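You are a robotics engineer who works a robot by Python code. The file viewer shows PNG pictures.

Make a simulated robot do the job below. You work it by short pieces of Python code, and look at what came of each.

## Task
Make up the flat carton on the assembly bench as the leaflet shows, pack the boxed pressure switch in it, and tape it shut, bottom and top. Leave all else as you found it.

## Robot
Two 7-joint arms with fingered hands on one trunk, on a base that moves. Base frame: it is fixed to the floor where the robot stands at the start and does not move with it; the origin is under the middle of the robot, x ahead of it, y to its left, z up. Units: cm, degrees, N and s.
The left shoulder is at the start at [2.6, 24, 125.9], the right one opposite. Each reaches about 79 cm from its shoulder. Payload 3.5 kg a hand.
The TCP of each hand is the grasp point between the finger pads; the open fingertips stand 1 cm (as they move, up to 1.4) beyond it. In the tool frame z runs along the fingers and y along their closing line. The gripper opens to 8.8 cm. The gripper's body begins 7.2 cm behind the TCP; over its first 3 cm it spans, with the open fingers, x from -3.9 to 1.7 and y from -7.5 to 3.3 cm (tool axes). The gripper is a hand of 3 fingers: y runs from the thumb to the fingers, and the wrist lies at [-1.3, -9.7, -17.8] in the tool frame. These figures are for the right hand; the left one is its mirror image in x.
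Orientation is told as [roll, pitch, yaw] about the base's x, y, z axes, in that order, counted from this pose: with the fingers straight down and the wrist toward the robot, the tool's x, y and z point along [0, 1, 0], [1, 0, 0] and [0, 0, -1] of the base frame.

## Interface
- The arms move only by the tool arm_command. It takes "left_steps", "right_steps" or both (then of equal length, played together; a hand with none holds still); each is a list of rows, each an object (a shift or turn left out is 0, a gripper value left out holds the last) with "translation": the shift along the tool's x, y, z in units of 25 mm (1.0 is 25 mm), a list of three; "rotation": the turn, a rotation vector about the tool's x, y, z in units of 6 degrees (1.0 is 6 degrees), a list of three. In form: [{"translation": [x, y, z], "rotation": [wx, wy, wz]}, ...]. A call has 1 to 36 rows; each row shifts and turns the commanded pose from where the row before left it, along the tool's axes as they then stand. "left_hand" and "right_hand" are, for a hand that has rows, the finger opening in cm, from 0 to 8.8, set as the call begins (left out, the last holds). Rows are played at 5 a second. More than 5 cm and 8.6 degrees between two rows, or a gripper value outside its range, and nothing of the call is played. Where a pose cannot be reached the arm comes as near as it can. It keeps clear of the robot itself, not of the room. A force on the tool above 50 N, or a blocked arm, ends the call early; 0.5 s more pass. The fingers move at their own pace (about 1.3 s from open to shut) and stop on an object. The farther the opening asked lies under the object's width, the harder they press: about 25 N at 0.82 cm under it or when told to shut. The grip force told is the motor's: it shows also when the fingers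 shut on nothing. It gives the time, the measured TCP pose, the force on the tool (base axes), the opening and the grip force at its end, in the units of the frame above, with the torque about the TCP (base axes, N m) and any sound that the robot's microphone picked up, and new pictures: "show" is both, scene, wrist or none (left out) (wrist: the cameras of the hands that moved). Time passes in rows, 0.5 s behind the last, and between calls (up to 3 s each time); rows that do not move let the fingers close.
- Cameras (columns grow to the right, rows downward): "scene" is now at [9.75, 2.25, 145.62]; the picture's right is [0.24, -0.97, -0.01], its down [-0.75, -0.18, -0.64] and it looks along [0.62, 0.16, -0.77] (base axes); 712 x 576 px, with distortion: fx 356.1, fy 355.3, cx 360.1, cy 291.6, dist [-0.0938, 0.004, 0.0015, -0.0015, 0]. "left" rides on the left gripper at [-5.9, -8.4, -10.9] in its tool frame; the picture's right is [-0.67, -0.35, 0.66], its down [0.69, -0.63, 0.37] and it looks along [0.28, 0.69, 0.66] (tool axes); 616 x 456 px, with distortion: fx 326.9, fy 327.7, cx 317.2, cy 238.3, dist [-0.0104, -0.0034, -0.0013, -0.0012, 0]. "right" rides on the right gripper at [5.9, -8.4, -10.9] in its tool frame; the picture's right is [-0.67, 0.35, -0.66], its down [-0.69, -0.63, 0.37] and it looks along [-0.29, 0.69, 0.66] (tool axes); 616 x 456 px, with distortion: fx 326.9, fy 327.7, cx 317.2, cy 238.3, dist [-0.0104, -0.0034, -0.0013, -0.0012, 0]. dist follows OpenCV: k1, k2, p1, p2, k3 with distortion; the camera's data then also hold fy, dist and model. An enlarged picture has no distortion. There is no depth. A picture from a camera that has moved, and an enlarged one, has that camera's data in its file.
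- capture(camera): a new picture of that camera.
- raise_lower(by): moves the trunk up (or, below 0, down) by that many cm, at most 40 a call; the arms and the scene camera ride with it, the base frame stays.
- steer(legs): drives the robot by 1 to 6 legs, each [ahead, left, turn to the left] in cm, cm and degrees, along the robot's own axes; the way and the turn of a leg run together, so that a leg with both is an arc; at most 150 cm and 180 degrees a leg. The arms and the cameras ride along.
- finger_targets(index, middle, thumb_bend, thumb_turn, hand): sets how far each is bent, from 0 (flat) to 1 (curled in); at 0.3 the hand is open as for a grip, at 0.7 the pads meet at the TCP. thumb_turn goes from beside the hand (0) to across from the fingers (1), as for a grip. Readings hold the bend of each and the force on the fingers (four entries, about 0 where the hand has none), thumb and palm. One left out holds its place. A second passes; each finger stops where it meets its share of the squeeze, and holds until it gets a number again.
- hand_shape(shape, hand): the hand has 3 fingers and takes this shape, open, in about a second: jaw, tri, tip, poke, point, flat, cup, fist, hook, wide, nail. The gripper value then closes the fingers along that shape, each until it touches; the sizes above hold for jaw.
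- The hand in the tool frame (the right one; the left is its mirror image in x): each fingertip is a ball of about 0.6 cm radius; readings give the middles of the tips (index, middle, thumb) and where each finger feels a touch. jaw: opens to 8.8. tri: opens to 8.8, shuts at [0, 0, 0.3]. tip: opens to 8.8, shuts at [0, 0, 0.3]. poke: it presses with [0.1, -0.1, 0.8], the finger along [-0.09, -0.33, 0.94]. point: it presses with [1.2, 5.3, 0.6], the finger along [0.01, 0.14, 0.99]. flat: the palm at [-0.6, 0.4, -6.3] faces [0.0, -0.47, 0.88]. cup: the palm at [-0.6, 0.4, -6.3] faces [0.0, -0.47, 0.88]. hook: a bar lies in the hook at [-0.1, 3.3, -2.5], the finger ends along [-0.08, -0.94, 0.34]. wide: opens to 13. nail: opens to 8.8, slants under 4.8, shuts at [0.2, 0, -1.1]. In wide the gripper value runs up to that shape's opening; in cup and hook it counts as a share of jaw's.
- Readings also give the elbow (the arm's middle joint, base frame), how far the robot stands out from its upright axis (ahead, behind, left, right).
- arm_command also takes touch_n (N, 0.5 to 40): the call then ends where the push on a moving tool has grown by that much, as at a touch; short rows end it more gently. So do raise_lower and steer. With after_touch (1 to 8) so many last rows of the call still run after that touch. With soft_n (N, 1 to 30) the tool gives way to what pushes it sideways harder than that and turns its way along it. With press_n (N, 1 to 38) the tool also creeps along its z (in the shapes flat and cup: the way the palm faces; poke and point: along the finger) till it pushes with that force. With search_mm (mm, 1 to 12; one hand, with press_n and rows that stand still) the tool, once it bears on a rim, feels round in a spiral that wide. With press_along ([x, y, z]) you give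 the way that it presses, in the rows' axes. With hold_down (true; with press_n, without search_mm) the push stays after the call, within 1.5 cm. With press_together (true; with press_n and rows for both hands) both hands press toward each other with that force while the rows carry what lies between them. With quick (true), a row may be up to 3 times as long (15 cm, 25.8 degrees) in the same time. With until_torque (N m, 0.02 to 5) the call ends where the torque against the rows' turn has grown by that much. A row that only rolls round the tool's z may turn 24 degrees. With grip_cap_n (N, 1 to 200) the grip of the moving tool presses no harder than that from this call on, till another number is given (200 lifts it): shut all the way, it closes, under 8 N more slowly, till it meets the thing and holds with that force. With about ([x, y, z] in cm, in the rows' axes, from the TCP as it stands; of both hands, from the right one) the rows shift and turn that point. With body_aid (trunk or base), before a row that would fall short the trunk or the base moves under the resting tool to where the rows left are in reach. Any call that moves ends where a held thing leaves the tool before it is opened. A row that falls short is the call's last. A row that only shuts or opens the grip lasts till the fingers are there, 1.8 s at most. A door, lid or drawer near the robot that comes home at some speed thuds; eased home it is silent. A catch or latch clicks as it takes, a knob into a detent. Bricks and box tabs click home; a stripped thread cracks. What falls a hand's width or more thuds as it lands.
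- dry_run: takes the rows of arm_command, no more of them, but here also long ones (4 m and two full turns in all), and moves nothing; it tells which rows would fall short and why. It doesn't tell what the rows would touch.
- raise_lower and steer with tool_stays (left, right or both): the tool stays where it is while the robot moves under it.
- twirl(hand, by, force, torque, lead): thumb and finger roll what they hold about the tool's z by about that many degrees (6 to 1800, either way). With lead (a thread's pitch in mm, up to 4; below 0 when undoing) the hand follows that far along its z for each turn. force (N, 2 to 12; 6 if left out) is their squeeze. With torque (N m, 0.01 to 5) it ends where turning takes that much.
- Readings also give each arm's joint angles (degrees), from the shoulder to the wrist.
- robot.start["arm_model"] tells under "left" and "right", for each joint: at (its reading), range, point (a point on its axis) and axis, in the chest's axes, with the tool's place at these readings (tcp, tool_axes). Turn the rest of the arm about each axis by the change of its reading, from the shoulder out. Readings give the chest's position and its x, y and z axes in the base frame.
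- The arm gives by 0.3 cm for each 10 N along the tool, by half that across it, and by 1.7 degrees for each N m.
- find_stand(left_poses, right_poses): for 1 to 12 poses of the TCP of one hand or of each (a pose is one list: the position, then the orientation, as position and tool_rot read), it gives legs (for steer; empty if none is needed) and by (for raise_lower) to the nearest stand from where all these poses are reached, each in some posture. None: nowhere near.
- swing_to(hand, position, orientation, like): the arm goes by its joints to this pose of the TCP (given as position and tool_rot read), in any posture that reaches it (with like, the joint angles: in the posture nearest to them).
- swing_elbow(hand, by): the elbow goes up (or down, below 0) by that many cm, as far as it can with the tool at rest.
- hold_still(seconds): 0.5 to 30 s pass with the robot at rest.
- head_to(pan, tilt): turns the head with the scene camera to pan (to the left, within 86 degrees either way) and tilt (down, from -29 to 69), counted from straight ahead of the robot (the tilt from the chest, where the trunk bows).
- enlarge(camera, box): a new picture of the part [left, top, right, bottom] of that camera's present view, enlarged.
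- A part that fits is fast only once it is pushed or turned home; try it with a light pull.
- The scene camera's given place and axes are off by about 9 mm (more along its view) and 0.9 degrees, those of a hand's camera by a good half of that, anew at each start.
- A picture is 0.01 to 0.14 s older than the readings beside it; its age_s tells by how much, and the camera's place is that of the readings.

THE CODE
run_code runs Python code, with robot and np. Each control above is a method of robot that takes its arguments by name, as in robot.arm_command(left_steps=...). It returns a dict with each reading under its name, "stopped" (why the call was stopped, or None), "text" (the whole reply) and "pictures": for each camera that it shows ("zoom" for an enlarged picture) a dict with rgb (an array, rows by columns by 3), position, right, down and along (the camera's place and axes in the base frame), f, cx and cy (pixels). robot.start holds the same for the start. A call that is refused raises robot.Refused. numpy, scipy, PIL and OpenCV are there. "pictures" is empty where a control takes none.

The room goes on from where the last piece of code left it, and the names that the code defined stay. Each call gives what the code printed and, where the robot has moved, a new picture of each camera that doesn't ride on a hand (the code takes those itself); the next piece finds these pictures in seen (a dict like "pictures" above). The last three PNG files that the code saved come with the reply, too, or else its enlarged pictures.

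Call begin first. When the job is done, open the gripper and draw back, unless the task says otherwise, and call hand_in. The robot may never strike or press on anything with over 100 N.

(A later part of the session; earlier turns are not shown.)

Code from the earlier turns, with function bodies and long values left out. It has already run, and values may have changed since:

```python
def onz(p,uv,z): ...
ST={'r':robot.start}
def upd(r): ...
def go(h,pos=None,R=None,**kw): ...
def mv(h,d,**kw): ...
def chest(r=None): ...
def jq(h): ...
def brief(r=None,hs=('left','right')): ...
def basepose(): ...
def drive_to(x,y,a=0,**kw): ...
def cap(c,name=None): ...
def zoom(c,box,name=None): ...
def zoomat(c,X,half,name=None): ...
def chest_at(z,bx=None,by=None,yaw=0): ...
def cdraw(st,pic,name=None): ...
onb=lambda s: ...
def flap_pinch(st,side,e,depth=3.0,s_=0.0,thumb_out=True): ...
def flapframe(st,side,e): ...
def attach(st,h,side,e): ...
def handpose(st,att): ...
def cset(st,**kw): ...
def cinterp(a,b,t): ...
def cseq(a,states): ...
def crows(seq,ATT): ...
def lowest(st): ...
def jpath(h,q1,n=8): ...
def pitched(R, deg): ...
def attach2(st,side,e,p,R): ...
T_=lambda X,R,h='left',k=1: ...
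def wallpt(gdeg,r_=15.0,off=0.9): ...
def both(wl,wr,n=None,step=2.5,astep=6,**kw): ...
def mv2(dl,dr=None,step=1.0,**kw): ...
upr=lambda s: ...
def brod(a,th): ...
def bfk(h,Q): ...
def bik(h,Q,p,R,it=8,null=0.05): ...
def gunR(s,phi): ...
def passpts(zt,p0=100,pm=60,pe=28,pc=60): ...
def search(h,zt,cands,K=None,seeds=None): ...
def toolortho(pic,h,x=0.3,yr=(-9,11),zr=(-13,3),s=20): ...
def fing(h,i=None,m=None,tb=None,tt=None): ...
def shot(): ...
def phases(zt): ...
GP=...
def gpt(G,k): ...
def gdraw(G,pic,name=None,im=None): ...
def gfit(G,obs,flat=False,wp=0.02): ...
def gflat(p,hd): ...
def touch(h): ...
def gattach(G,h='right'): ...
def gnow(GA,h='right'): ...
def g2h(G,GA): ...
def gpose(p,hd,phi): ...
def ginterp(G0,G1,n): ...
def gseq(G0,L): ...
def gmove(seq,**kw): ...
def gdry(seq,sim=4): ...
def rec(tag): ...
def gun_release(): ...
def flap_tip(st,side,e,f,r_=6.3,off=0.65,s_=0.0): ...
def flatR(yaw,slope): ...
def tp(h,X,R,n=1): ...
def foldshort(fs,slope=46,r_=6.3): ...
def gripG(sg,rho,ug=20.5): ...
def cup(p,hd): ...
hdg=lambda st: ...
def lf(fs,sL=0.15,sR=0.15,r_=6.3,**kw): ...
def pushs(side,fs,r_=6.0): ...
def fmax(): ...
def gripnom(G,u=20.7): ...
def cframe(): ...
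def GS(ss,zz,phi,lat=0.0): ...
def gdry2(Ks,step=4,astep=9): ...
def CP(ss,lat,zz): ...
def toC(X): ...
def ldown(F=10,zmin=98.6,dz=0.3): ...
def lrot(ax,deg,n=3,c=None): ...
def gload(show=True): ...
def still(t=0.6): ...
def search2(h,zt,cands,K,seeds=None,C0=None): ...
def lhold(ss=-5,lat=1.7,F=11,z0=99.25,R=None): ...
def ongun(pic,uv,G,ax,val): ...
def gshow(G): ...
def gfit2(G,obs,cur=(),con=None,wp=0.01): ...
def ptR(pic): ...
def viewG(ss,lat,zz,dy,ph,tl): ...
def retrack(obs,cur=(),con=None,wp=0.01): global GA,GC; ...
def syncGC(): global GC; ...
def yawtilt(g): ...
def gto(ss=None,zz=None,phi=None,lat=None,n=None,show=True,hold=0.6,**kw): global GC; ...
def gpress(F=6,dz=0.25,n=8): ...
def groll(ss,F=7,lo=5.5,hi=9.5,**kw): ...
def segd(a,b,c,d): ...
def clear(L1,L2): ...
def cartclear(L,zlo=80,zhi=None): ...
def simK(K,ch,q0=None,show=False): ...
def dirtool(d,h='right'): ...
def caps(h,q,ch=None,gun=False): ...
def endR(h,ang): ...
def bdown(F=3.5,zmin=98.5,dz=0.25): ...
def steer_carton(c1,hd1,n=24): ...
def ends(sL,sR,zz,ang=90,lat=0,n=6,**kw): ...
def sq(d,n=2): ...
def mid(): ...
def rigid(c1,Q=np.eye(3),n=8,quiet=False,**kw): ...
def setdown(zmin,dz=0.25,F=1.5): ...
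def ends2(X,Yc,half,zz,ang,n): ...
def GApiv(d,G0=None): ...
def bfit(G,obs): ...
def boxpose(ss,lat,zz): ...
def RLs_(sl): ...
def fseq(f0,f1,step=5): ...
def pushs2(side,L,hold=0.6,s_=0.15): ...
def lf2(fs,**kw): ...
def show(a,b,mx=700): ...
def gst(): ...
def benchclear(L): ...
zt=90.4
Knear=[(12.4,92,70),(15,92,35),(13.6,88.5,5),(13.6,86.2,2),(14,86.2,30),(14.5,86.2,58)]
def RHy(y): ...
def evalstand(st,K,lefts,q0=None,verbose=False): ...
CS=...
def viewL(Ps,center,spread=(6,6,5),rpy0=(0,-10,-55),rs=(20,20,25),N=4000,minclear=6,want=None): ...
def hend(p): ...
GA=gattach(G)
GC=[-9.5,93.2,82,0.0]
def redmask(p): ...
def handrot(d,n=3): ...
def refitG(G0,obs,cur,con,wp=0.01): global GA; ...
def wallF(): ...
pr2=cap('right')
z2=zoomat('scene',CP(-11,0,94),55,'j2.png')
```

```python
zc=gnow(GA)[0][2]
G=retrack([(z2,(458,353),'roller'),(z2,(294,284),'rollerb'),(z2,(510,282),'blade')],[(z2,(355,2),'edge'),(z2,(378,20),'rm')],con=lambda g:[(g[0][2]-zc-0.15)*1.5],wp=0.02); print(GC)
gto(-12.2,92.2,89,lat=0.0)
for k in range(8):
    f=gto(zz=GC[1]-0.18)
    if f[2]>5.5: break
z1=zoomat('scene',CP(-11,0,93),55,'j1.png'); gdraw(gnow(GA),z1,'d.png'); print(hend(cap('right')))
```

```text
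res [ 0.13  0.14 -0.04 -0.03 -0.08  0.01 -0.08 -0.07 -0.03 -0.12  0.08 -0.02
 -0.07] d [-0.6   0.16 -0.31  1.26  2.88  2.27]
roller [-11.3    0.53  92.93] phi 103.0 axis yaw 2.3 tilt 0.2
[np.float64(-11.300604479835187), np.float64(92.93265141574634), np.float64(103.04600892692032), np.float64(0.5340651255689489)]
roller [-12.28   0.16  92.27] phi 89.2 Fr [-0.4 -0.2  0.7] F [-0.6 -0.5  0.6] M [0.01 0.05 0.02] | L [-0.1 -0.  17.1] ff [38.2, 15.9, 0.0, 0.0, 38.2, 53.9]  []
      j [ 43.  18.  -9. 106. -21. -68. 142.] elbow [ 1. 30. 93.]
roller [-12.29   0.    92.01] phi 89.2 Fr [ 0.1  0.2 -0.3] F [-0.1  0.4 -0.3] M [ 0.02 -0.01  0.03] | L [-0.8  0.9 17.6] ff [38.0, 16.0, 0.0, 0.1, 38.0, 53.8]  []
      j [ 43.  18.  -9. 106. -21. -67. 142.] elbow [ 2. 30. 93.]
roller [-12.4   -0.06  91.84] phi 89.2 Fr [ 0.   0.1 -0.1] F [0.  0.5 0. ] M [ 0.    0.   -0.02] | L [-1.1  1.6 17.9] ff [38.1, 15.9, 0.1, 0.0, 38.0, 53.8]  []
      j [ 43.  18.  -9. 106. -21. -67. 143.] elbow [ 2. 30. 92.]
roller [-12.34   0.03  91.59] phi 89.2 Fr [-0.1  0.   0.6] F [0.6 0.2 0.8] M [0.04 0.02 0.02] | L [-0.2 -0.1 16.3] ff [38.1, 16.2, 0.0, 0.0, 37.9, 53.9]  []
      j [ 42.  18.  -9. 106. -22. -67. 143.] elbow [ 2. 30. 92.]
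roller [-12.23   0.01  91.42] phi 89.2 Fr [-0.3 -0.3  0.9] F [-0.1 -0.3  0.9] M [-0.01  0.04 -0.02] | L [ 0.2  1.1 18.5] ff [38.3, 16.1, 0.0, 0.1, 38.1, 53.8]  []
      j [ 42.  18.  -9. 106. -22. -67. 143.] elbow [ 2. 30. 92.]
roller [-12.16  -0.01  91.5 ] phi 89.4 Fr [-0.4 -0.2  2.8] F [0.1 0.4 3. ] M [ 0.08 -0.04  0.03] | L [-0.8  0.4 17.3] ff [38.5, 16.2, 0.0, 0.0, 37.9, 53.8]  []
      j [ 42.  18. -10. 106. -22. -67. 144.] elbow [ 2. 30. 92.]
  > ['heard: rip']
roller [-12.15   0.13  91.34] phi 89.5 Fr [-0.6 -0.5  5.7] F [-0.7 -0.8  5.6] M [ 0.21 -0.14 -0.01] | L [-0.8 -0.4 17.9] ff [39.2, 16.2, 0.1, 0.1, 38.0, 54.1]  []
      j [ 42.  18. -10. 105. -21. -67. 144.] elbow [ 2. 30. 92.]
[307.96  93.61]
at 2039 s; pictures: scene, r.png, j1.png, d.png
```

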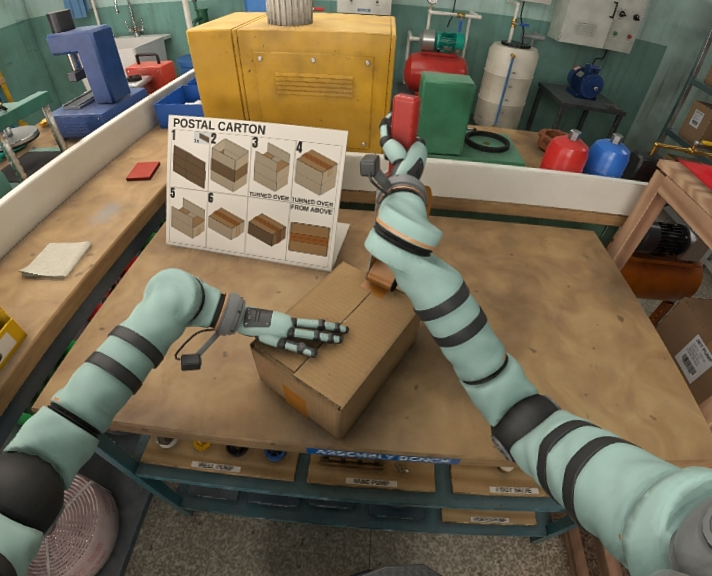

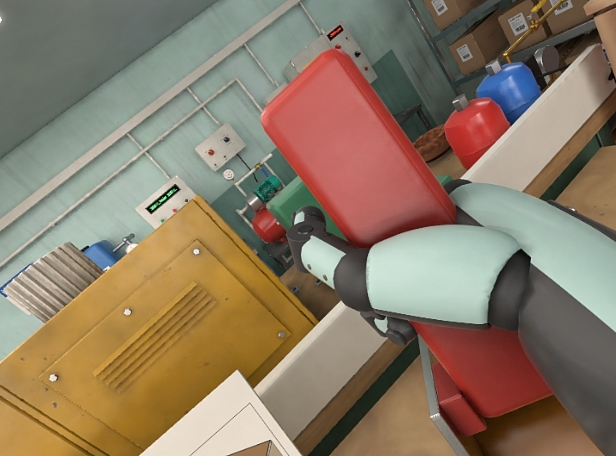

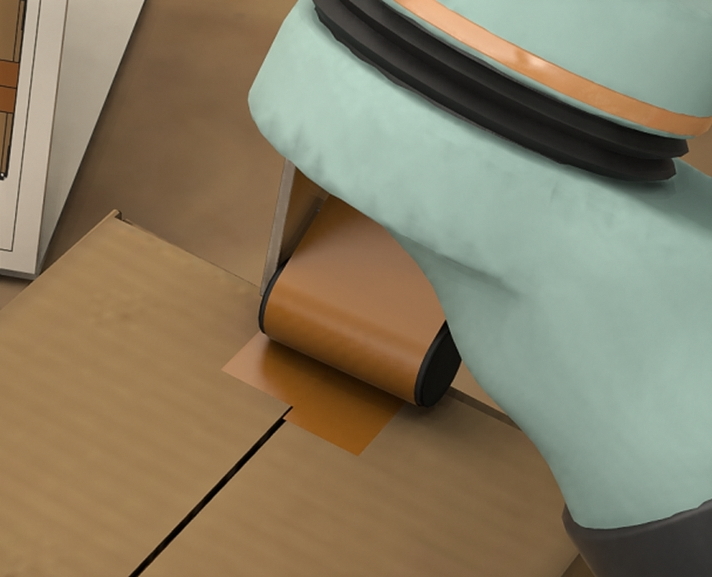

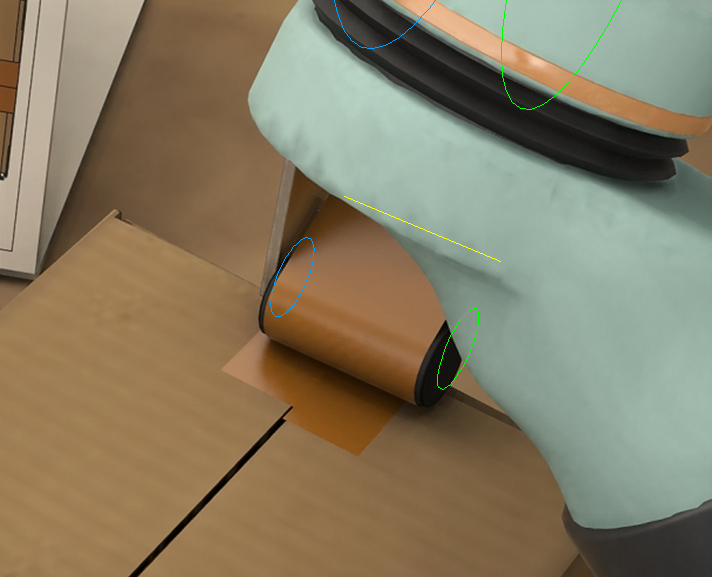

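```python
mv('left',[0,0,0.25],quiet=True); still(0.5)
m,cc,out=simK([(-8,91.3,87),(-3.2,91.3,86)],chest(),show=True); print([(benchclear(caps('right',q)[:4]),clear(caps('right',q,gun=True),caps('left',jq('left')))) for q in out])
for ss in (-11,-9.8,-8.6,-7.4,-6.2,-5,-3.8):
    groll(ss,F=7.5,lo=6,hi=10,lat=0,phi=max(GC[2]-0.6,86))
print(hend(cap('right')),cartclear(caps('right',jq('right'),gun=True)),benchclear(caps('right',jq('right'))))
z2=zoomat('scene',CP(-4,0,92),70,'j2.png')
```

```text
(-8, 91.3, 87) [ 40.  10. -13. 110. -32. -70. 143.] (np.float64(7.7), 'fore') 0.0
(-3.2, 91.3, 86) [ 37.   4. -17. 114. -38. -73. 141.] (np.float64(7.0), 'fore') 0.0
[((np.float64(4.6), 'upper'), (np.float64(9.9), 'fore', 'fingers')), ((np.float64(4.6), 'upper'), (np.float64(7.8), 'roll', 'fingers'))]
  > ['heard: rip']
roller [-10.94   0.1   91.25] phi 89.1 Fr [-0.4  0.1  2.7] F [-0.5 -0.1  2.6] M [ 0.19 -0.04  0.01] | L [-0.8  1.4 14.2] ff [39.6, 15.8, 0.1, 0.0, 38.7, 54.5]  []
      j [ 42.  16. -11. 107. -23. -68. 143.] elbow [ 3. 30. 92.]
  > ['heard: rip']
roller [-9.65  0.2  91.08] phi 88.5 Fr [-0.1 -0.1  7.6] F [-0.3 -0.4  7.5] M [ 0.43 -0.31  0.03] | L [-0.8 -0.1 11.9] ff [41.9, 15.6, 0.0, 0.0, 38.4, 55.5]  []
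      j [ 41.  16. -12. 109. -24. -70. 143.] elbow [ 3. 30. 92.]
  > ['heard: rip']
roller [-8.55  0.3  91.1 ] phi 87.7 Fr [-0.3 -0.2  8.5] F [-0.8 -0.6  8.3] M [ 0.47 -0.28  0.02] | L [-1.3  0.9 14.3] ff [42.2, 15.8, 0.0, 0.1, 38.4, 55.4]  []
      j [ 40.  14. -13. 110. -26. -71. 143.] elbow [ 4. 30. 91.]
roller [-7.41  0.37 91.25] phi 87.1 Fr [-0.1 -0.3  6.1] F [ 0.3 -0.3  6.1] M [ 0.29 -0.19  0.03] | L [-1.1 -0.1 13.8] ff [41.4, 16.0, 0.0, 0.0, 38.3, 54.7]  []
      j [ 40.  13. -15. 112. -27. -72. 142.] elbow [ 5. 30. 90.]
  > ['heard: rip']
roller [-6.15  0.41 91.18] phi 86.6 Fr [-0.1 -0.2  8.5] F [0.  0.2 8.6] M [ 0.42 -0.28  0.05] | L [ 0.3  0.9 13.2] ff [42.1, 15.6, 0.1, 0.0, 37.6, 54.3]  []
      j [ 40.  12. -16. 113. -28. -74. 143.] elbow [ 5. 30. 91.]
roller [-4.96  0.33 91.09] phi 86.5 Fr [0.  0.1 7. ] F [0.5 0.5 7.2] M [ 0.41 -0.25  0.05] | L [-1.5  0.3 13.7] ff [42.1, 15.2, 0.1, 0.0, 37.8, 54.3]  []
      j [ 39.  10. -17. 114. -30. -75. 142.] elbow [ 6. 29. 90.]
  > ['heard: rip']
roller [-3.92  0.4  91.13] phi 86.3 Fr [-0.4 -0.2  6.3] F [-1.1 -0.1  6.2] M [ 0.32 -0.15  0.03] | L [-1.2 -0.2 13.2] ff [41.5, 15.5, 0.0, 0.1, 38.0, 54.2]  []
      j [ 39.   9. -18. 115. -31. -76. 142.] elbow [ 7. 29. 90.]
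[307.64  96.98] (np.float64(7.9), 'fore') (np.float64(4.4), 'upper')
at 2054 s; pictures: scene, j2.png
```

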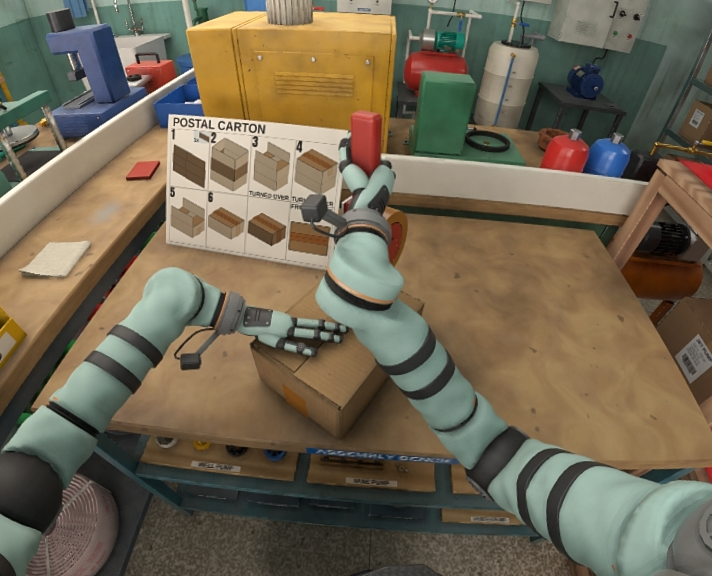

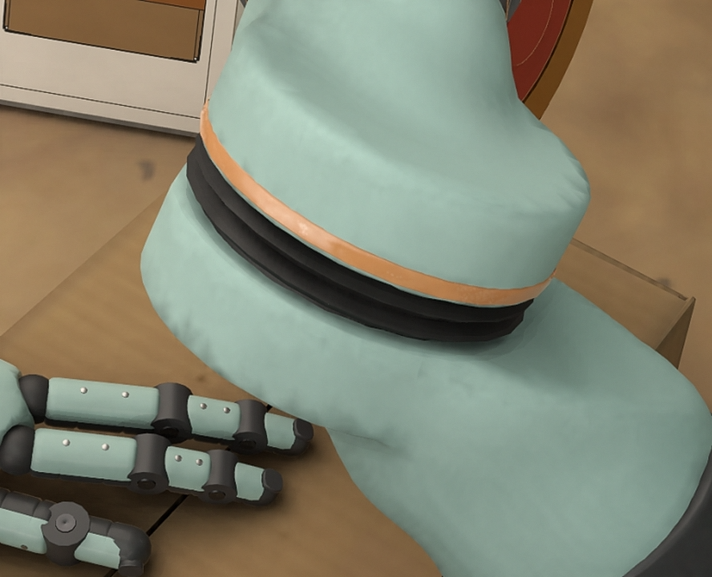

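```python
mv('left',[0,0,1.5],step=0.4,quiet=True); mv('left',[-0.5,8,2],step=1.5,quiet=True); mv('left',[0,6,6],quiet=True); still(0.5); gload()
Gn=gnow(GA); Ps=[gpt(Gn,k) for k in('roller','rollerb','pto','plateo')]+[CP(-12,0,90.4),CP(12,0,90.4)]
wv=viewL(Ps,[70,42,104],spread=(8,6,6),rpy0=(0,-10,-65),minclear=8)
go('left',*wv,quiet=True)
zl=zoomat('left',CP(-2,0,95),150,'l.png'); gdraw(Gn,zl,'d.png')
Ktop=[(-3.8,91.3,86),(4,91.3,85),(12.4,91.3,82)]
for name,K_ in(('top',Ktop),('near',Knear),('both',Ktop+Knear)):
    cands=[(hdg(CS),bx,by,cz,yw) for bx in(6,9,12,15,18) for by in(4,10,16,22,28) for cz in(106,110,114,118) for yw in(0,11,22)]
    sc,Q=search2('right',zt,cands,K_); o=np.argsort(-sc)[:60]; out=[]
    for i in o:
        ch=chest_at(cands[i][3],cands[i][1],cands[i][2],cands[i][4]); Ls=[caps('right',q,ch,gun=True) for q in Q[i]]
        out.append((cands[i][1:],round(sc[i]),min(cartclear(L[:4]) for L in Ls),min(benchclear(L[:4]) for L in Ls),Q[i][0].round(0),Q[i][-1].round(0)))
    print(name,(sc>10).sum())
    for x in [x for x in out if x[2][0]>3 and x[3][0]>3][:8]: print('  ',x[0],x[1],float(x[2][0]),x[2][1],float(x[3][0]),x[3][1],x[4],x[5])
```

```text
roller [-3.85  0.39 91.04] phi 86.5 Fr [-0.4 -0.1  7.8] F [-0.7 -0.9  7.5] M [ 0.45 -0.19  0.07] | L [ 0.1 -0.8  0.4] ff [41.6, 15.6, 0.0, 0.1, 38.0, 54.2]  []
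46 [ 70.62  45.6  107.57] [ -2.34  -9.96 -63.84] [  87.   41.  -38.   42.  145. -112.  -27.] cam [ 28. -28. 117.]
top 190
   (6, 28, 110, 0) 26 7.2 fore 13.3 upper [ 60.  11.  -2.  87. -13. -42. 121.] [ 47.   3. -20. 117. -22. -65. 127.]
   (6, 16, 114, 22) 24 7.0 fore 11.3 upper [ 44.  11.   7. 100. -27. -48. 126.] [ 35.   1. -16. 119. -43. -68. 135.]
   (6, 22, 114, 11) 24 7.7 fore 13.8 upper [ 48.  10.   3.  92. -24. -41. 124.] [ 36.   1. -19. 117. -37. -62. 132.]
   (6, 28, 106, 0) 23 5.7 fore 9.9 upper [ 65.  14.  -2.  91.  -6. -50. 120.] [ 55.   4. -18. 121. -15. -74. 126.]
   (9, 28, 114, 0) 23 7.9 fore 14.8 fore [ 50.   8.  -3.  91. -18. -38. 122.] [ 36.   1. -23. 119. -30. -59. 129.]
   (6, 10, 106, 22) 23 4.9 fore 4.2 upper [ 60.  12.   2. 101. -21. -65. 127.] [ 57.   0. -19. 115. -34. -86. 133.]
   (6, 22, 110, 11) 23 6.1 fore 10.0 upper [ 54.  13.   2.  97. -16. -50. 123.] [ 44.   3. -18. 121. -29. -72. 129.]
   (6, 16, 106, 11) 22 5.6 fore 6.7 upper [ 64.  10.  -2.  95. -18. -59. 126.] [ 58.  -1. -22. 115. -29. -82. 133.]
near 51
   (12, 16, 106, 11) 20 7.0 fore 3.4 upper [ 55.  -0. -38. 124. -40. -87. 132.] [ 41.  -0. -52. 120. -68. -76. 139.]
   (9, 4, 106, 22) 17 7.8 fore 4.1 upper [ 62.  -3. -34. 106. -48. -89. 140.] [ 52.  -5. -46. 100. -69. -84. 147.]
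   (6, 16, 106, 22) 17 8.5 fore 4.9 upper [ 50.   8. -24. 127. -38. -80. 127.] [ 38.   9. -38. 124. -65. -72. 138.]
   (6, 10, 106, 22) 17 8.7 fore 5.2 upper [ 56.   3. -28. 116. -44. -82. 133.] [ 45.   2. -40. 112. -68. -75. 142.]
   (12, 10, 110, 22) 16 8.2 fore 4.1 upper [ 45.  -0. -37. 119. -52. -85. 137.] [ 37.   1. -50. 111. -74. -82. 149.]
   (12, 10, 106, 11) 16 7.3 fore 3.9 upper [ 61.  -6. -41. 112. -43. -90. 139.] [ 48.  -7. -54. 107. -68. -81. 145.]
   (15, 16, 110, 11) 16 8.3 fore 4.4 upper [ 44.  -1. -44. 125. -49. -84. 135.] [ 33.   1. -58. 117. -74. -78. 147.]
   (9, 16, 106, 11) 16 8.5 fore 5.8 upper [ 55.   1. -34. 121. -40. -82. 132.] [ 43.   1. -48. 117. -67. -72. 140.]
both 50
   (9, 4, 106, 22) 17 5.1 fore 3.2 upper [ 63.   6.  -4.  99. -29. -70. 132.] [ 52.  -5. -46. 100. -69. -84. 147.]
   (6, 16, 106, 22) 17 3.8 fore 3.5 upper [ 56.  18.   7. 108. -11. -65. 122.] [ 38.   9. -38. 124. -65. -72. 138.]
   (6, 10, 106, 22) 17 4.9 fore 4.2 upper [ 60.  12.   2. 101. -21. -65. 127.] [ 45.   2. -40. 112. -68. -75. 142.]
   (12, 10, 110, 22) 16 5.1 fore 3.6 upper [ 48.   8.  -3. 111. -26. -68. 129.] [ 37.   1. -50. 111. -74. -82. 149.]
   (15, 16, 110, 11) 16 4.9 fore 3.7 upper [ 49.   7.  -9. 113. -21. -67. 129.] [ 33.   1. -58. 117. -74. -78. 147.]
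   (9, 16, 106, 11) 16 4.7 fore 4.3 upper [ 61.  10.  -4. 103. -16. -65. 126.] [ 43.   1. -48. 117. -67. -72. 140.]
   (15, 16, 106, 0) 15 4.7 fore 3.2 upper [ 63.   2. -16. 104. -17. -70. 132.] [ 44.  -7. -61. 114. -68. -76. 141.]
   (18, 10, 114, 22) 14 5.8 fore 4.0 upper [ 36.   5. -10. 118. -33. -69. 133.] [ 29.  -1. -59. 108. -79. -90. 155.]
at 2061 s; pictures: scene, l.png, d.png
```

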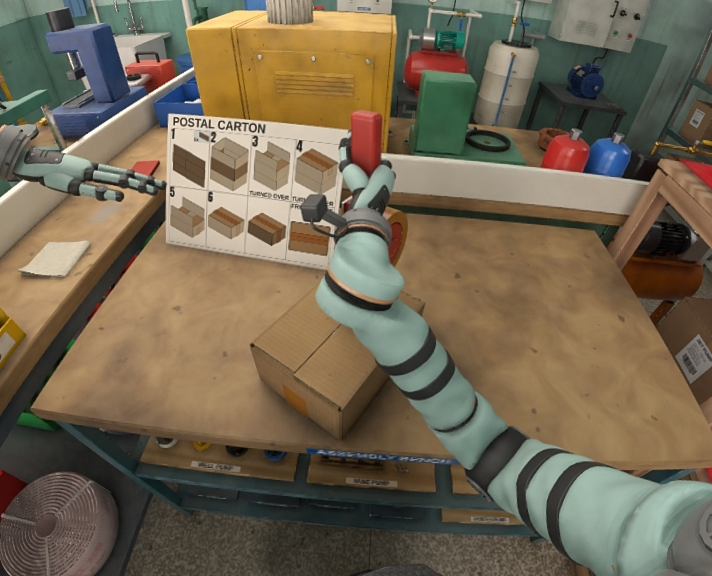

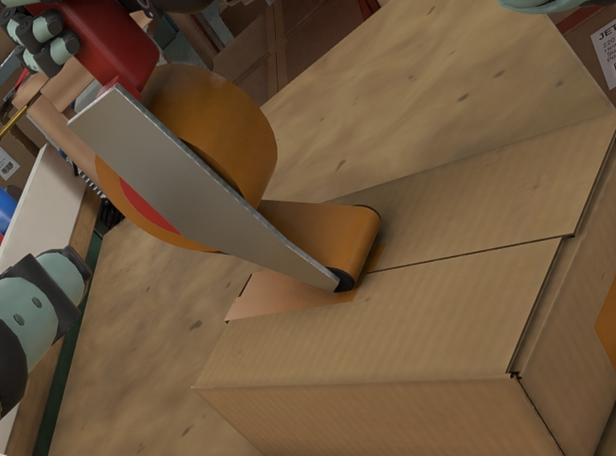

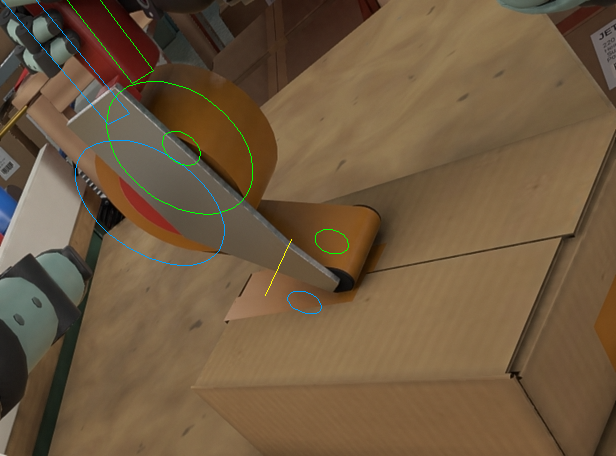

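```python
print([toC(onz(zl,uv,90.45))[:2].round(2).tolist() for uv in ((225,321),(354,301),(383,246),(193,387),(513,375),(560,238))])
pr2=cap('right')
G=refitG(Gn,[(zl,(340,280),'rollerb'),(zl,(365,218),'roller'),(zl,(113,86),'pto'),(zl,(69,124),'plateo'),(pr2,hend(pr2),'heR')],[(zl,(195,66),'rp'),(zl,(260,108),'rp'),(zl,(277,150),'rp'),(zl,(96,165),'rm'),(zl,(150,228),'rm')],lambda g:[(g[0][2]-91.62)*3],wp=0.005); print(GA,GC)
gto(zz=GC[1]+0.3)
mv('left',[-3,-6,0],quiet=True)
drive_to(11.5,12,basepose()[1],tool_stays='right'); gload()
upd(robot.raise_lower(by=112-chest()[0][2],tool_stays='right')); gload(); syncGC(); print(GC); brief()
r=gdry2([(4,91.6,88),(12.4,91.6,85)])
```

```text
[[-12.08, -2.36], [0.08, -2.29], [0.23, 2.23], [-11.6, -8.72], [12.07, -8.6], [11.58, -0.06]]
res [-0.23  0.08  0.22 -0.25 -0.02  0.03  0.17  0.06 -0.08 -0.22  0.04  0.11
 -0.01  0.02 -0.13 -0.04] d [-0.45 -0.18  0.14  1.28  6.86 -5.43]
roller [-1.07  1.33 91.61] phi 93.3 axis yaw -2.7 tilt 4.1
(array([-19.59,  -9.37,  -9.27]), array([[-0.34,  0.94, -0.  ],
       [ 0.88,  0.32,  0.35],
       [ 0.33,  0.11, -0.94]])) [np.float64(-1.067524328878001), np.float64(91.60793075918936), np.float64(93.32772089355305), np.float64(1.3344318463750098)]
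roller [-1.22  0.99 91.78] phi 92.8 Fr [-0.1  0.   0.8] F [ 1.6 -0.2  1.2] M [0.06 0.01 0.01] | L [-0.1  0.2  0.2] ff [40.1, 15.9, 0.0, 0.1, 38.2, 53.3]  []
      j [ 39.   9. -18. 115. -31. -76. 142.] elbow [ 7. 29. 90.]
base (array([11.64, 12.48]), 21.6) None
roller [-1.28  1.07 91.84] phi 93.0 Fr [-0.   0.2  0.9] F [0.2 0.5 1.1] M [ 0.09 -0.05  0.01] | L [ 0.1 -0.2  0.1] ff [39.9, 15.6, 0.0, 0.1, 36.8, 52.0]  []
roller [-1.28  1.06 91.91] phi 92.8 Fr [-0.3 -0.3  1.1] F [-0.1 -1.   0.9] M [ 0.03 -0.    0.  ] | L [ 0.  -0.1 -1.1] ff [39.7, 15.6, 0.0, 0.0, 36.8, 52.0]  []
[np.float64(-1.2750154471719337), np.float64(91.90858765436839), np.float64(92.82253181439724), np.float64(1.0554371227929655)]
t=2068.3 stopped=None
 left: p=[ 60.25  45.43 105.01] rpy=[ -2.3  -9.9 -64.3] F=[ 0.   0.1 -1.1] M=[ 0.01 -0.    0.01] w=8.07 g=0.1 ff=[0.0, 0.1, 0.0, 0.0, 0.1, 0.1] j=[  79   48  -34   73  140 -103  -13] elb=[ 30.  60. 110.]
 right: p=[ 80.13  14.62 113.76] rpy=[ 92.5 -17.2 -53.8] F=[ 0.6  0.8 -3.7] M=[ 0.21 -0.13  0.  ] w=2.92 g=72.1 ff=[39.7, 15.6, 0.0, 0.0, 36.8, 52.0] j=[ 44  20  -8 112 -18 -70 139] elb=[48. -6. 90.]
  > stops so far: 3, the hardest at 52 N
[2, 5] every row is in reach
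right fingertips at the last pose, as now bent (base frame): [[56.3, 33.9, 113.8], [56.6, 33.7, 112.5], [58.1, 34.4, 117.8]]
at 2068 s; pictures: scene
```

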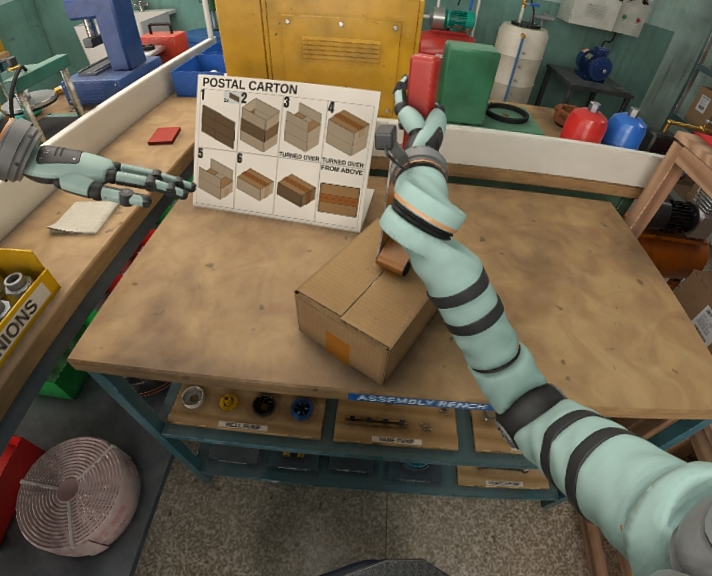

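```python
gto(zz=GC[1]+0.45,show=False)
gmove(gseq(gnow(GA),[(GS(-1.6,92.3,89,0.3),5)]),quiet=True); GC=[-1.6,92.3,89,0.3]; still(1)
for k in range(8):
    f=gto(zz=GC[1]-0.18)
    if f[2]>6: break
z2=zoomat('scene',CP(0,0,92),45,'j2.png'); gdraw(gnow(GA),z2,'d.png'); zl=zoomat('left',CP(0,0,94),130); gdraw(gnow(GA),zl,'l.png'); print(hend(cap('right')))
```

```text
roller [-1.45  0.32 92.26] phi 89.1 Fr [0.  0.1 0.3] F [0.5 0.4 0.4] M [ 0.04  0.01 -0.03] | L [ 0.6  0.  -0.2] ff [40.0, 15.3, 0.0, 0.0, 36.3, 51.8]  []
      j [ 43.  21.  -9. 114. -22. -64. 140.] elbow [ 9. 30. 89.]
roller [-1.44  0.21 92.05] phi 89.2 Fr [-0.3  0.2  0.7] F [-1.   0.4  0.6] M [0.08 0.03 0.03] | L [ 0.4 -0.4  0.3] ff [40.0, 15.3, 0.0, 0.1, 36.2, 51.8]  []
      j [ 42.  21.  -9. 114. -22. -64. 140.] elbow [10. 30. 89.]
roller [-1.4   0.29 91.94] phi 89.1 Fr [0.  0.2 0.6] F [0.3 0.3 0.7] M [ 0.07 -0.02  0.  ] | L [-0.3  1.1  0.5] ff [40.0, 15.2, 0.0, 0.1, 36.3, 51.7]  []
      j [ 42.  22. -10. 114. -22. -64. 141.] elbow [ 9. 30. 89.]
roller [-1.49  0.41 91.69] phi 89.1 Fr [0.2 0.2 0.1] F [-0.1  0.4  0.1] M [ 0.03 -0.06  0.01] | L [ 0.2 -0.2 -0.5] ff [39.9, 15.3, 0.1, 0.0, 36.3, 51.6]  []
      j [ 42.  22. -10. 114. -22. -64. 141.] elbow [ 9. 30. 89.]
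roller [-1.44  0.29 91.51] phi 89.4 Fr [-0.   0.   2.6] F [-0.1  0.1  2.6] M [ 0.15 -0.1  -0.02] | L [ 0.1 -0.4  0.1] ff [40.2, 15.4, 0.0, 0.1, 36.3, 51.9]  []
      j [ 42.  22. -10. 114. -22. -64. 141.] elbow [10. 30. 89.]
roller [-1.42  0.53 91.58] phi 89.3 Fr [-0.9 -0.5  9.6] F [-0.8  0.4  9.8] M [ 0.41 -0.2   0.02] | L [-0.6  0.8  0.2] ff [40.7, 16.4, 0.0, 0.1, 36.1, 52.1]  []
      j [ 42.  22. -10. 114. -22. -64. 141.] elbow [10. 30. 89.]
[308.87  97.73]
at 2081 s; pictures: scene, j2.png, d.png, l.png
```

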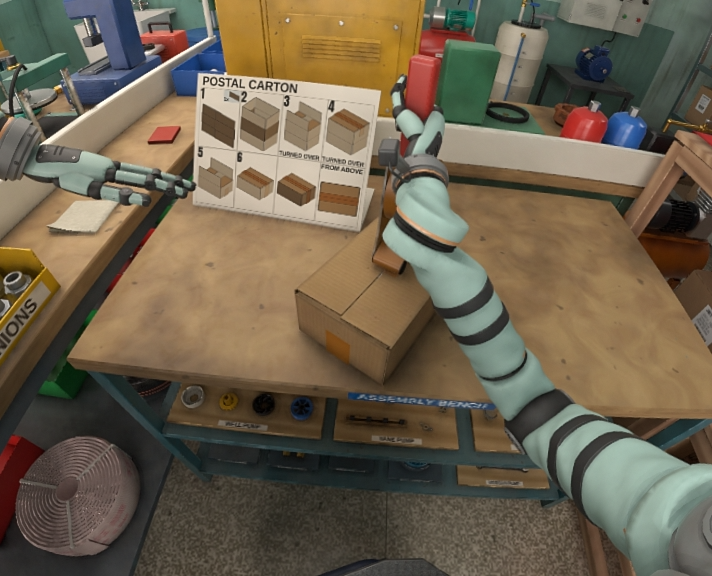

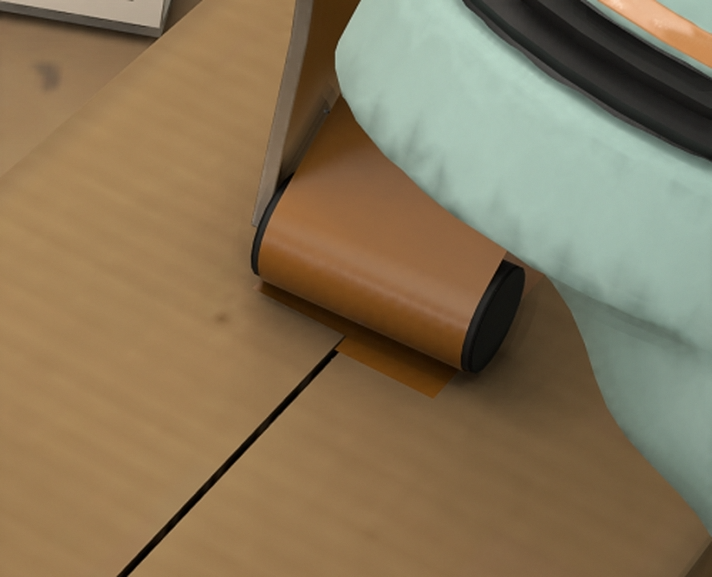

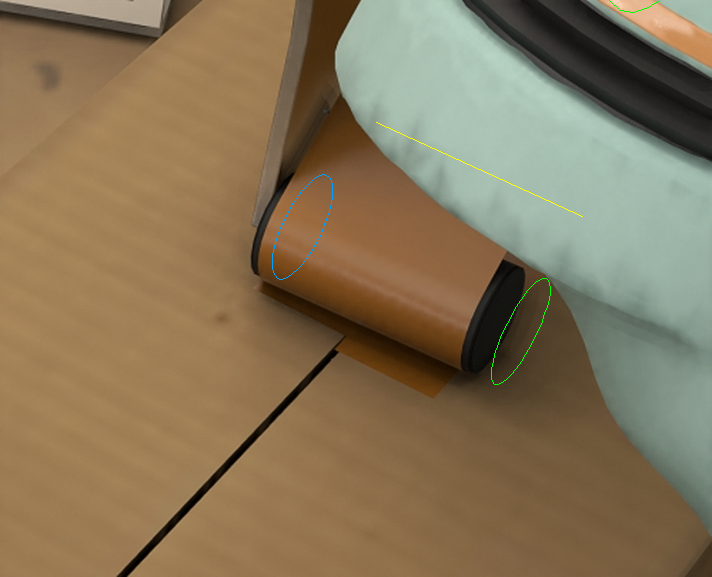

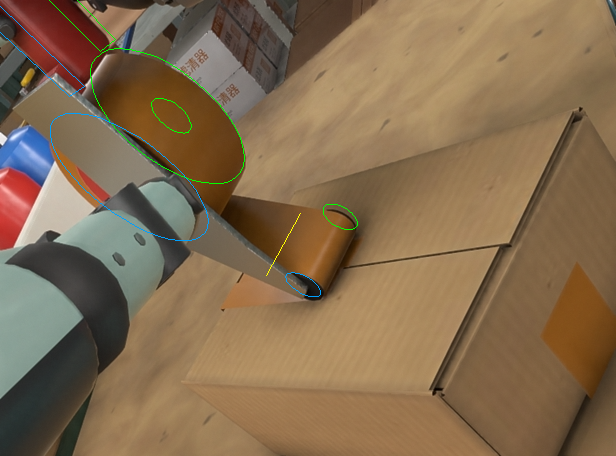

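```python
for ss in (-0.2,1.1,2.4,3.7,5.0,6.3):
    groll(ss,F=8,lo=6,hi=10.5,phi=max(GC[2]-0.8,85))
print(hend(cap('right')),cartclear(caps('right',jq('right'),gun=True)),benchclear(caps('right',jq('right'))))
zl=zoomat('left',CP(4,0,94),130); gdraw(gnow(GA),zl,'l.png'); z2=zoomat('scene',CP(6,0,92),55,'j2.png')
```

```text
> ['heard: rip']
roller [-0.02  0.52 91.62] phi 88.5 Fr [-0.5 -0.4  7.4] F [-0.1  0.2  7.6] M [ 0.32 -0.17 -0.01] | L [-0.7 -0.8  0. ] ff [41.2, 15.9, 0.0, 0.0, 36.3, 52.2]  []
      j [ 42.  20. -11. 116. -23. -66. 140.] elbow [10. 30. 88.]
roller [ 1.39  0.66 91.54] phi 87.8 Fr [-1.  -0.3 10.8] F [-0.5  0.7 11.1] M [ 0.53 -0.17  0.06] | L [ 0.8 -0.1 -1. ] ff [40.9, 16.2, 0.1, 0.0, 36.1, 52.1]  []
      j [ 41.  19. -12. 117. -25. -67. 140.] elbow [11. 30. 88.]
  > ['heard: rip']
roller [ 2.74  0.52 91.45] phi 86.7 Fr [-0.5 -0.5  7.2] F [-1.1  0.   7.2] M [ 0.29 -0.15  0.03] | L [ 0.4 -0.6 -0.2] ff [40.9, 16.1, 0.0, 0.0, 35.8, 51.7]  []
      j [ 41.  17. -14. 118. -28. -68. 140.] elbow [12. 29. 88.]
  > ['heard: rip']
roller [ 4.01  0.44 91.61] phi 86.1 Fr [-0.8 -0.2  8.3] F [-0.3  0.4  8.5] M [ 0.41 -0.07  0.04] | L [-0.   0.7 -0.3] ff [40.6, 15.5, 0.0, 0.0, 36.4, 51.8]  []
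      j [ 40.  16. -16. 120. -30. -69. 140.] elbow [13. 29. 88.]
roller [ 5.24  0.51 91.58] phi 85.3 Fr [-0.9 -0.4  8.4] F [-0.7  0.9  8.7] M [ 0.36 -0.04  0.06] | L [ 0.9  0.  -0.1] ff [40.4, 15.5, 0.1, 0.0, 36.0, 51.2]  []
      j [ 40.  15. -18. 121. -31. -71. 140.] elbow [13. 29. 87.]
  > ['heard: rip']
roller [ 6.69  0.37 91.57] phi 85.2 Fr [-0.4 -0.   6.8] F [-0.5 -0.2  6.7] M [ 0.39 -0.1   0.02] | L [-0.5  0.2 -0.4] ff [40.4, 15.5, 0.1, 0.0, 35.6, 51.0]  []
      j [ 40.  13. -20. 122. -32. -72. 139.] elbow [14. 29. 87.]
[309.83  98.7 ] (np.float64(6.6), 'fore') (np.float64(5.7), 'upper')
at 2094 s; pictures: scene, l.png, j2.png
```

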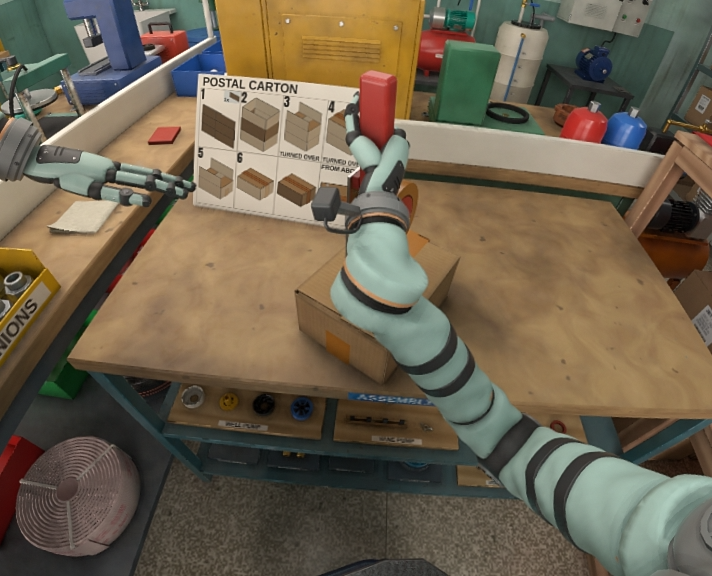

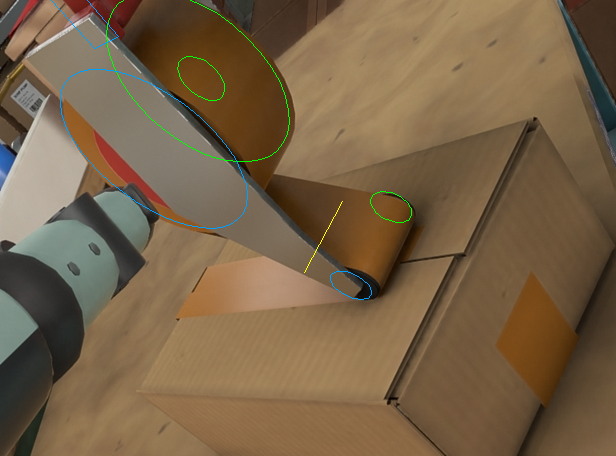

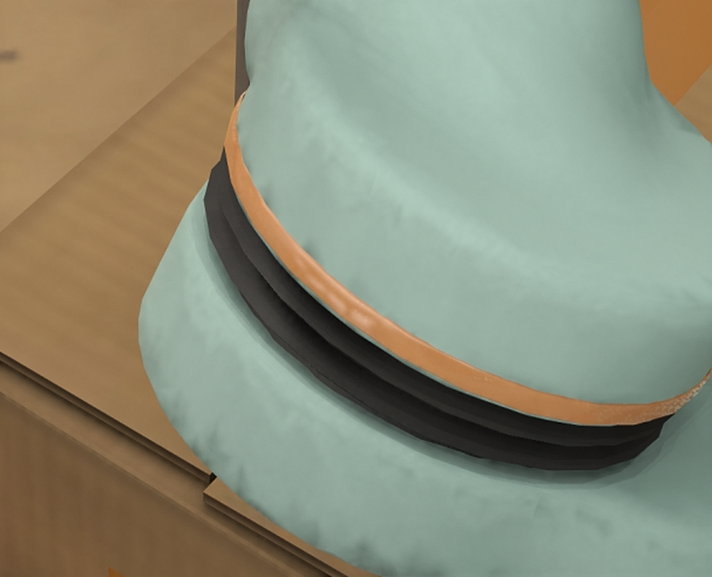

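```python
for ss in (7.6,8.8,9.8,10.5):
    groll(ss,F=7.5,lo=5.5,hi=9.5,phi=max(GC[2]-0.8,83))
print(hend(cap('right')),cartclear(caps('right',jq('right'),gun=True)),benchclear(caps('right',jq('right'))))
zl=zoomat('left',CP(9,0,95),130,'l.png'); gdraw(gnow(GA),zl,'d.png')
```

```text
> ['heard: rip']
roller [ 7.92  0.32 91.57] phi 84.3 Fr [-0.8 -0.3  9.9] F [-0.1 -0.3 10. ] M [ 0.49 -0.05  0.05] | L [-0.7  0.1  0. ] ff [40.2, 15.4, 0.0, 0.1, 35.9, 51.1]  []
      j [ 40.  12. -22. 123. -35. -73. 139.] elbow [15. 28. 87.]
roller [ 9.21  0.57 91.57] phi 83.7 Fr [-0.5 -0.4  7.3] F [-0.8  0.5  7.5] M [ 0.31 -0.05  0.02] | L [ 0.3 -0.8 -0.1] ff [40.0, 15.6, 0.1, 0.1, 35.4, 50.7]  []
      j [ 39.  11. -24. 124. -36. -74. 139.] elbow [15. 28. 87.]
  > ['heard: rip']
roller [10.27  0.45 91.55] phi 83.2 Fr [-0.6 -0.2  8.8] F [-0.8  0.1  8.8] M [ 0.44 -0.04  0.03] | L [-0.4 -0.   0.5] ff [39.5, 15.6, 0.0, 0.0, 35.6, 50.8]  []
      j [ 39.  10. -25. 124. -38. -75. 139.] elbow [16. 28. 86.]
roller [10.78  0.34 91.48] phi 83.2 Fr [ 0. -0.  3.] F [-0.2  0.2  3. ] M [ 0.16 -0.07 -0.01] | L [-0.1 -0.7 -0.2] ff [40.9, 15.3, 0.0, 0.0, 35.3, 51.0]  []
      j [ 39.   9. -26. 124. -39. -75. 139.] elbow [16. 28. 86.]
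[310.57  99.9 ] (np.float64(7.5), 'fore') (np.float64(6.9), 'upper')
at 2106 s; pictures: scene, l.png, d.png
```

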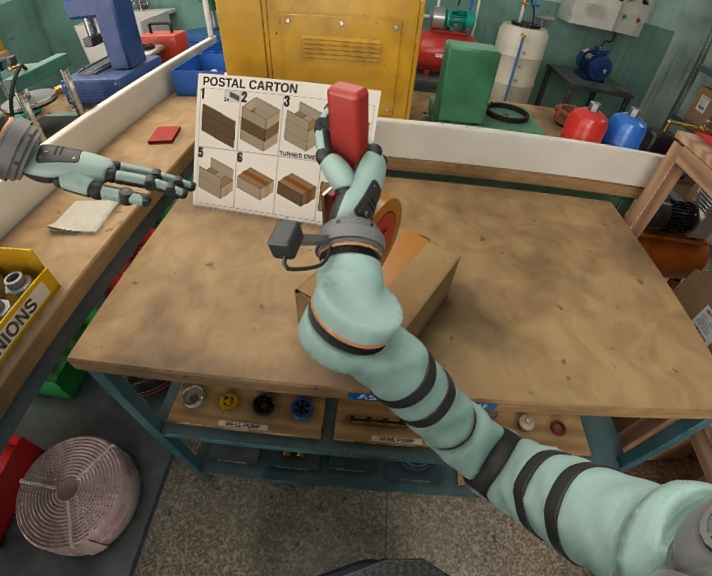

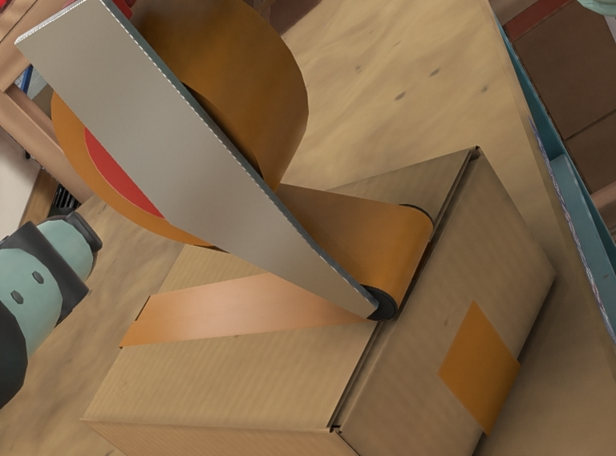

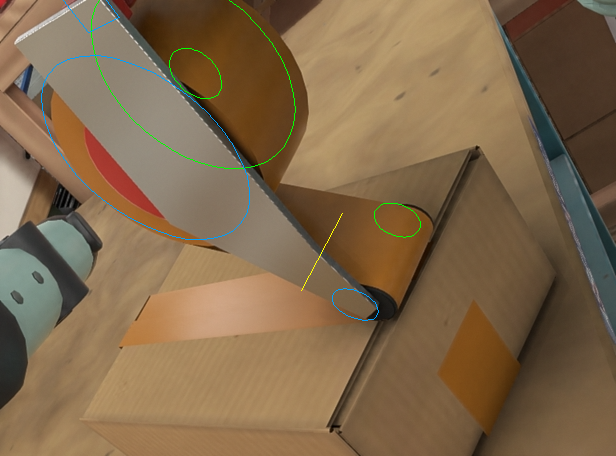

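```python
import inspect
brief(); gload(); print(GC, basepose(), chest()[0])
pl=cap('left','l.png'); zl=zoomat('left',CP(12,0,92),100,'l2.png'); gdraw(gnow(GA),zl,'d.png')
ps=cap('scene','s.png')
print(GP)
```

```text
t=2105.9 stopped=None
 left: p=[ 60.18  45.61 104.9 ] rpy=[ -2.4  -9.9 -64.2] F=[ 0.6  0.1 -1.1] M=[ 0.01 -0.04  0.  ] w=8.07 g=0.1 ff=[0.0, 0.0, 0.1, 0.1, 0.0, 0.0] j=[  79   48  -34   73  140 -103  -13] elb=[ 30.  60. 110.]
 right: p=[ 66.05  22.75 114.48] rpy=[ 99.2 -24.7 -52.8] F=[0.2 0.5 3.1] M=[0.02 0.22 0.  ] w=2.93 g=71.8 ff=[41.2, 16.2, 0.0, 0.0, 35.2, 51.1] j=[ 39   9 -26 125 -39 -75 139] elb=[42. -2. 86.]
  > stops so far: 3, the hardest at 52 N
roller [10.98  0.38 91.65] phi 83.4 Fr [-0.1 -0.4  7.7] F [ 0.1 -0.5  7.7] M [ 0.35 -0.13  0.  ] | L [-0.5 -0.4 -1.1] ff [41.2, 16.2, 0.0, 0.0, 35.2, 51.1]  []
[10.5, np.float64(91.3442587656407), 83, 0.3] (array([11.65, 12.48]), 21.6) [ 13.61  13.46 111.94]
{'roller': [0, 0, 2.7], 'rollerb': [0, 0, -2.6], 'hub': [6.14, 10.6, 2.65], 'hend': [3.65, 29.3, 1.7], 'hroot': [3.65, 16.5, 1.7], 'plate': [7.1, 17.9, -2.7], 'blade': [2.65, 1.15, 2.5], 'bladeb': [2.65, 1.15, -2.5], 'plateo': [7.1, 17.9, -3.0], 'pt': [1.6, 18.1, -2.85], 'pb': [-0.7, 0.1, -2.85], 'pto': [1.6, 18.1, -3.0], 'pk': [7.2, 7.1, -3.0], 'ptR': [np.float64(1.6000000000000063), np.float64(18.520984040902356), np.float64(-2.518695506232946)], 'heR': [2.3, 29.44, 0.08]}
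at 2106 s; pictures: l2.png, d.png, s.png
```

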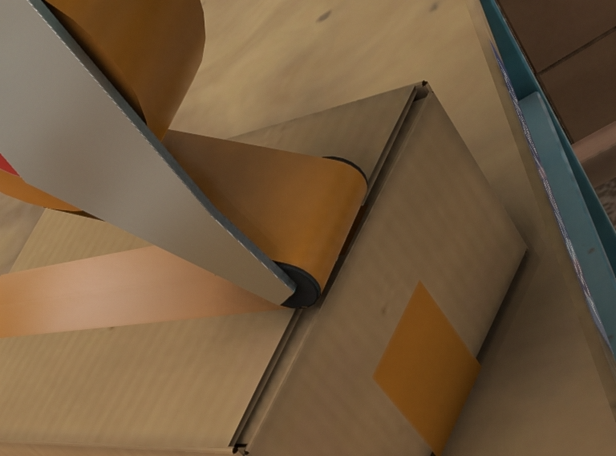

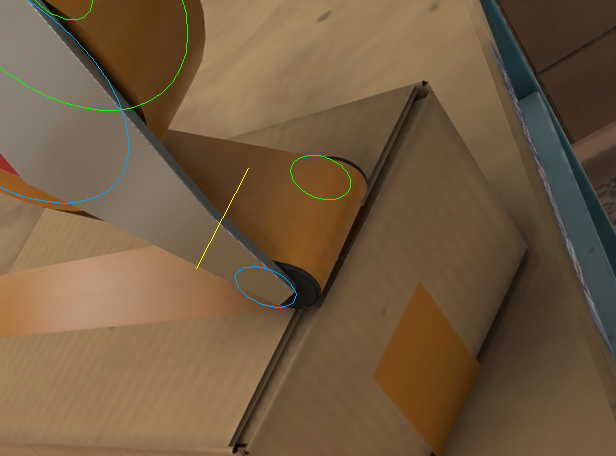

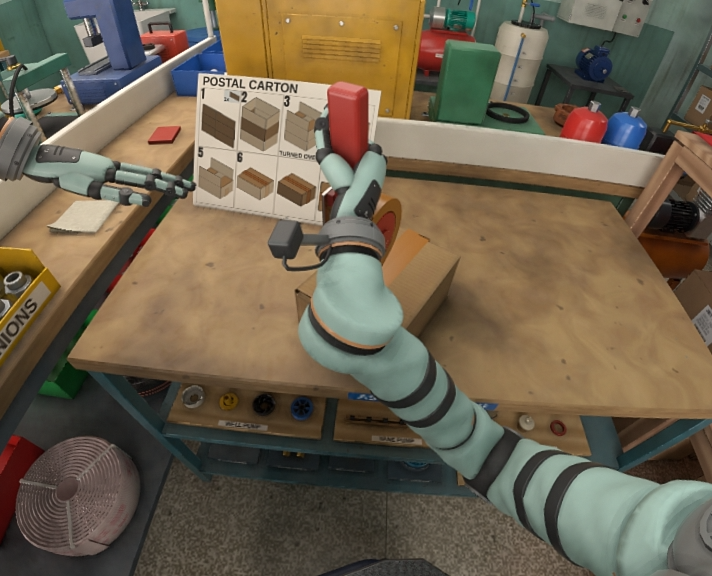

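```python
z3=zoom('scene',[270,70,480,290],'j3.png'); gdraw(gnow(GA),z3,'d.png'); pr2=cap('right','r.png'); print(hend(pr2))
pl=cap('left','l.png')
print([toC(onz(zl,uv,90.4)).round(2).tolist() for uv in ((424,82),(238,447))],[toC(onz(zl,uv,80.0)).round(2).tolist() for uv in ((527,250),(436,455))])
```

```text
[310.56  99.91]
[[12.5, 8.69, 90.4], [12.2, -8.57, 90.4]] [[12.41, 8.9, 80.0], [12.37, -2.17, 80.0]]
at 2106 s; pictures: d.png, r.png, l.png
```

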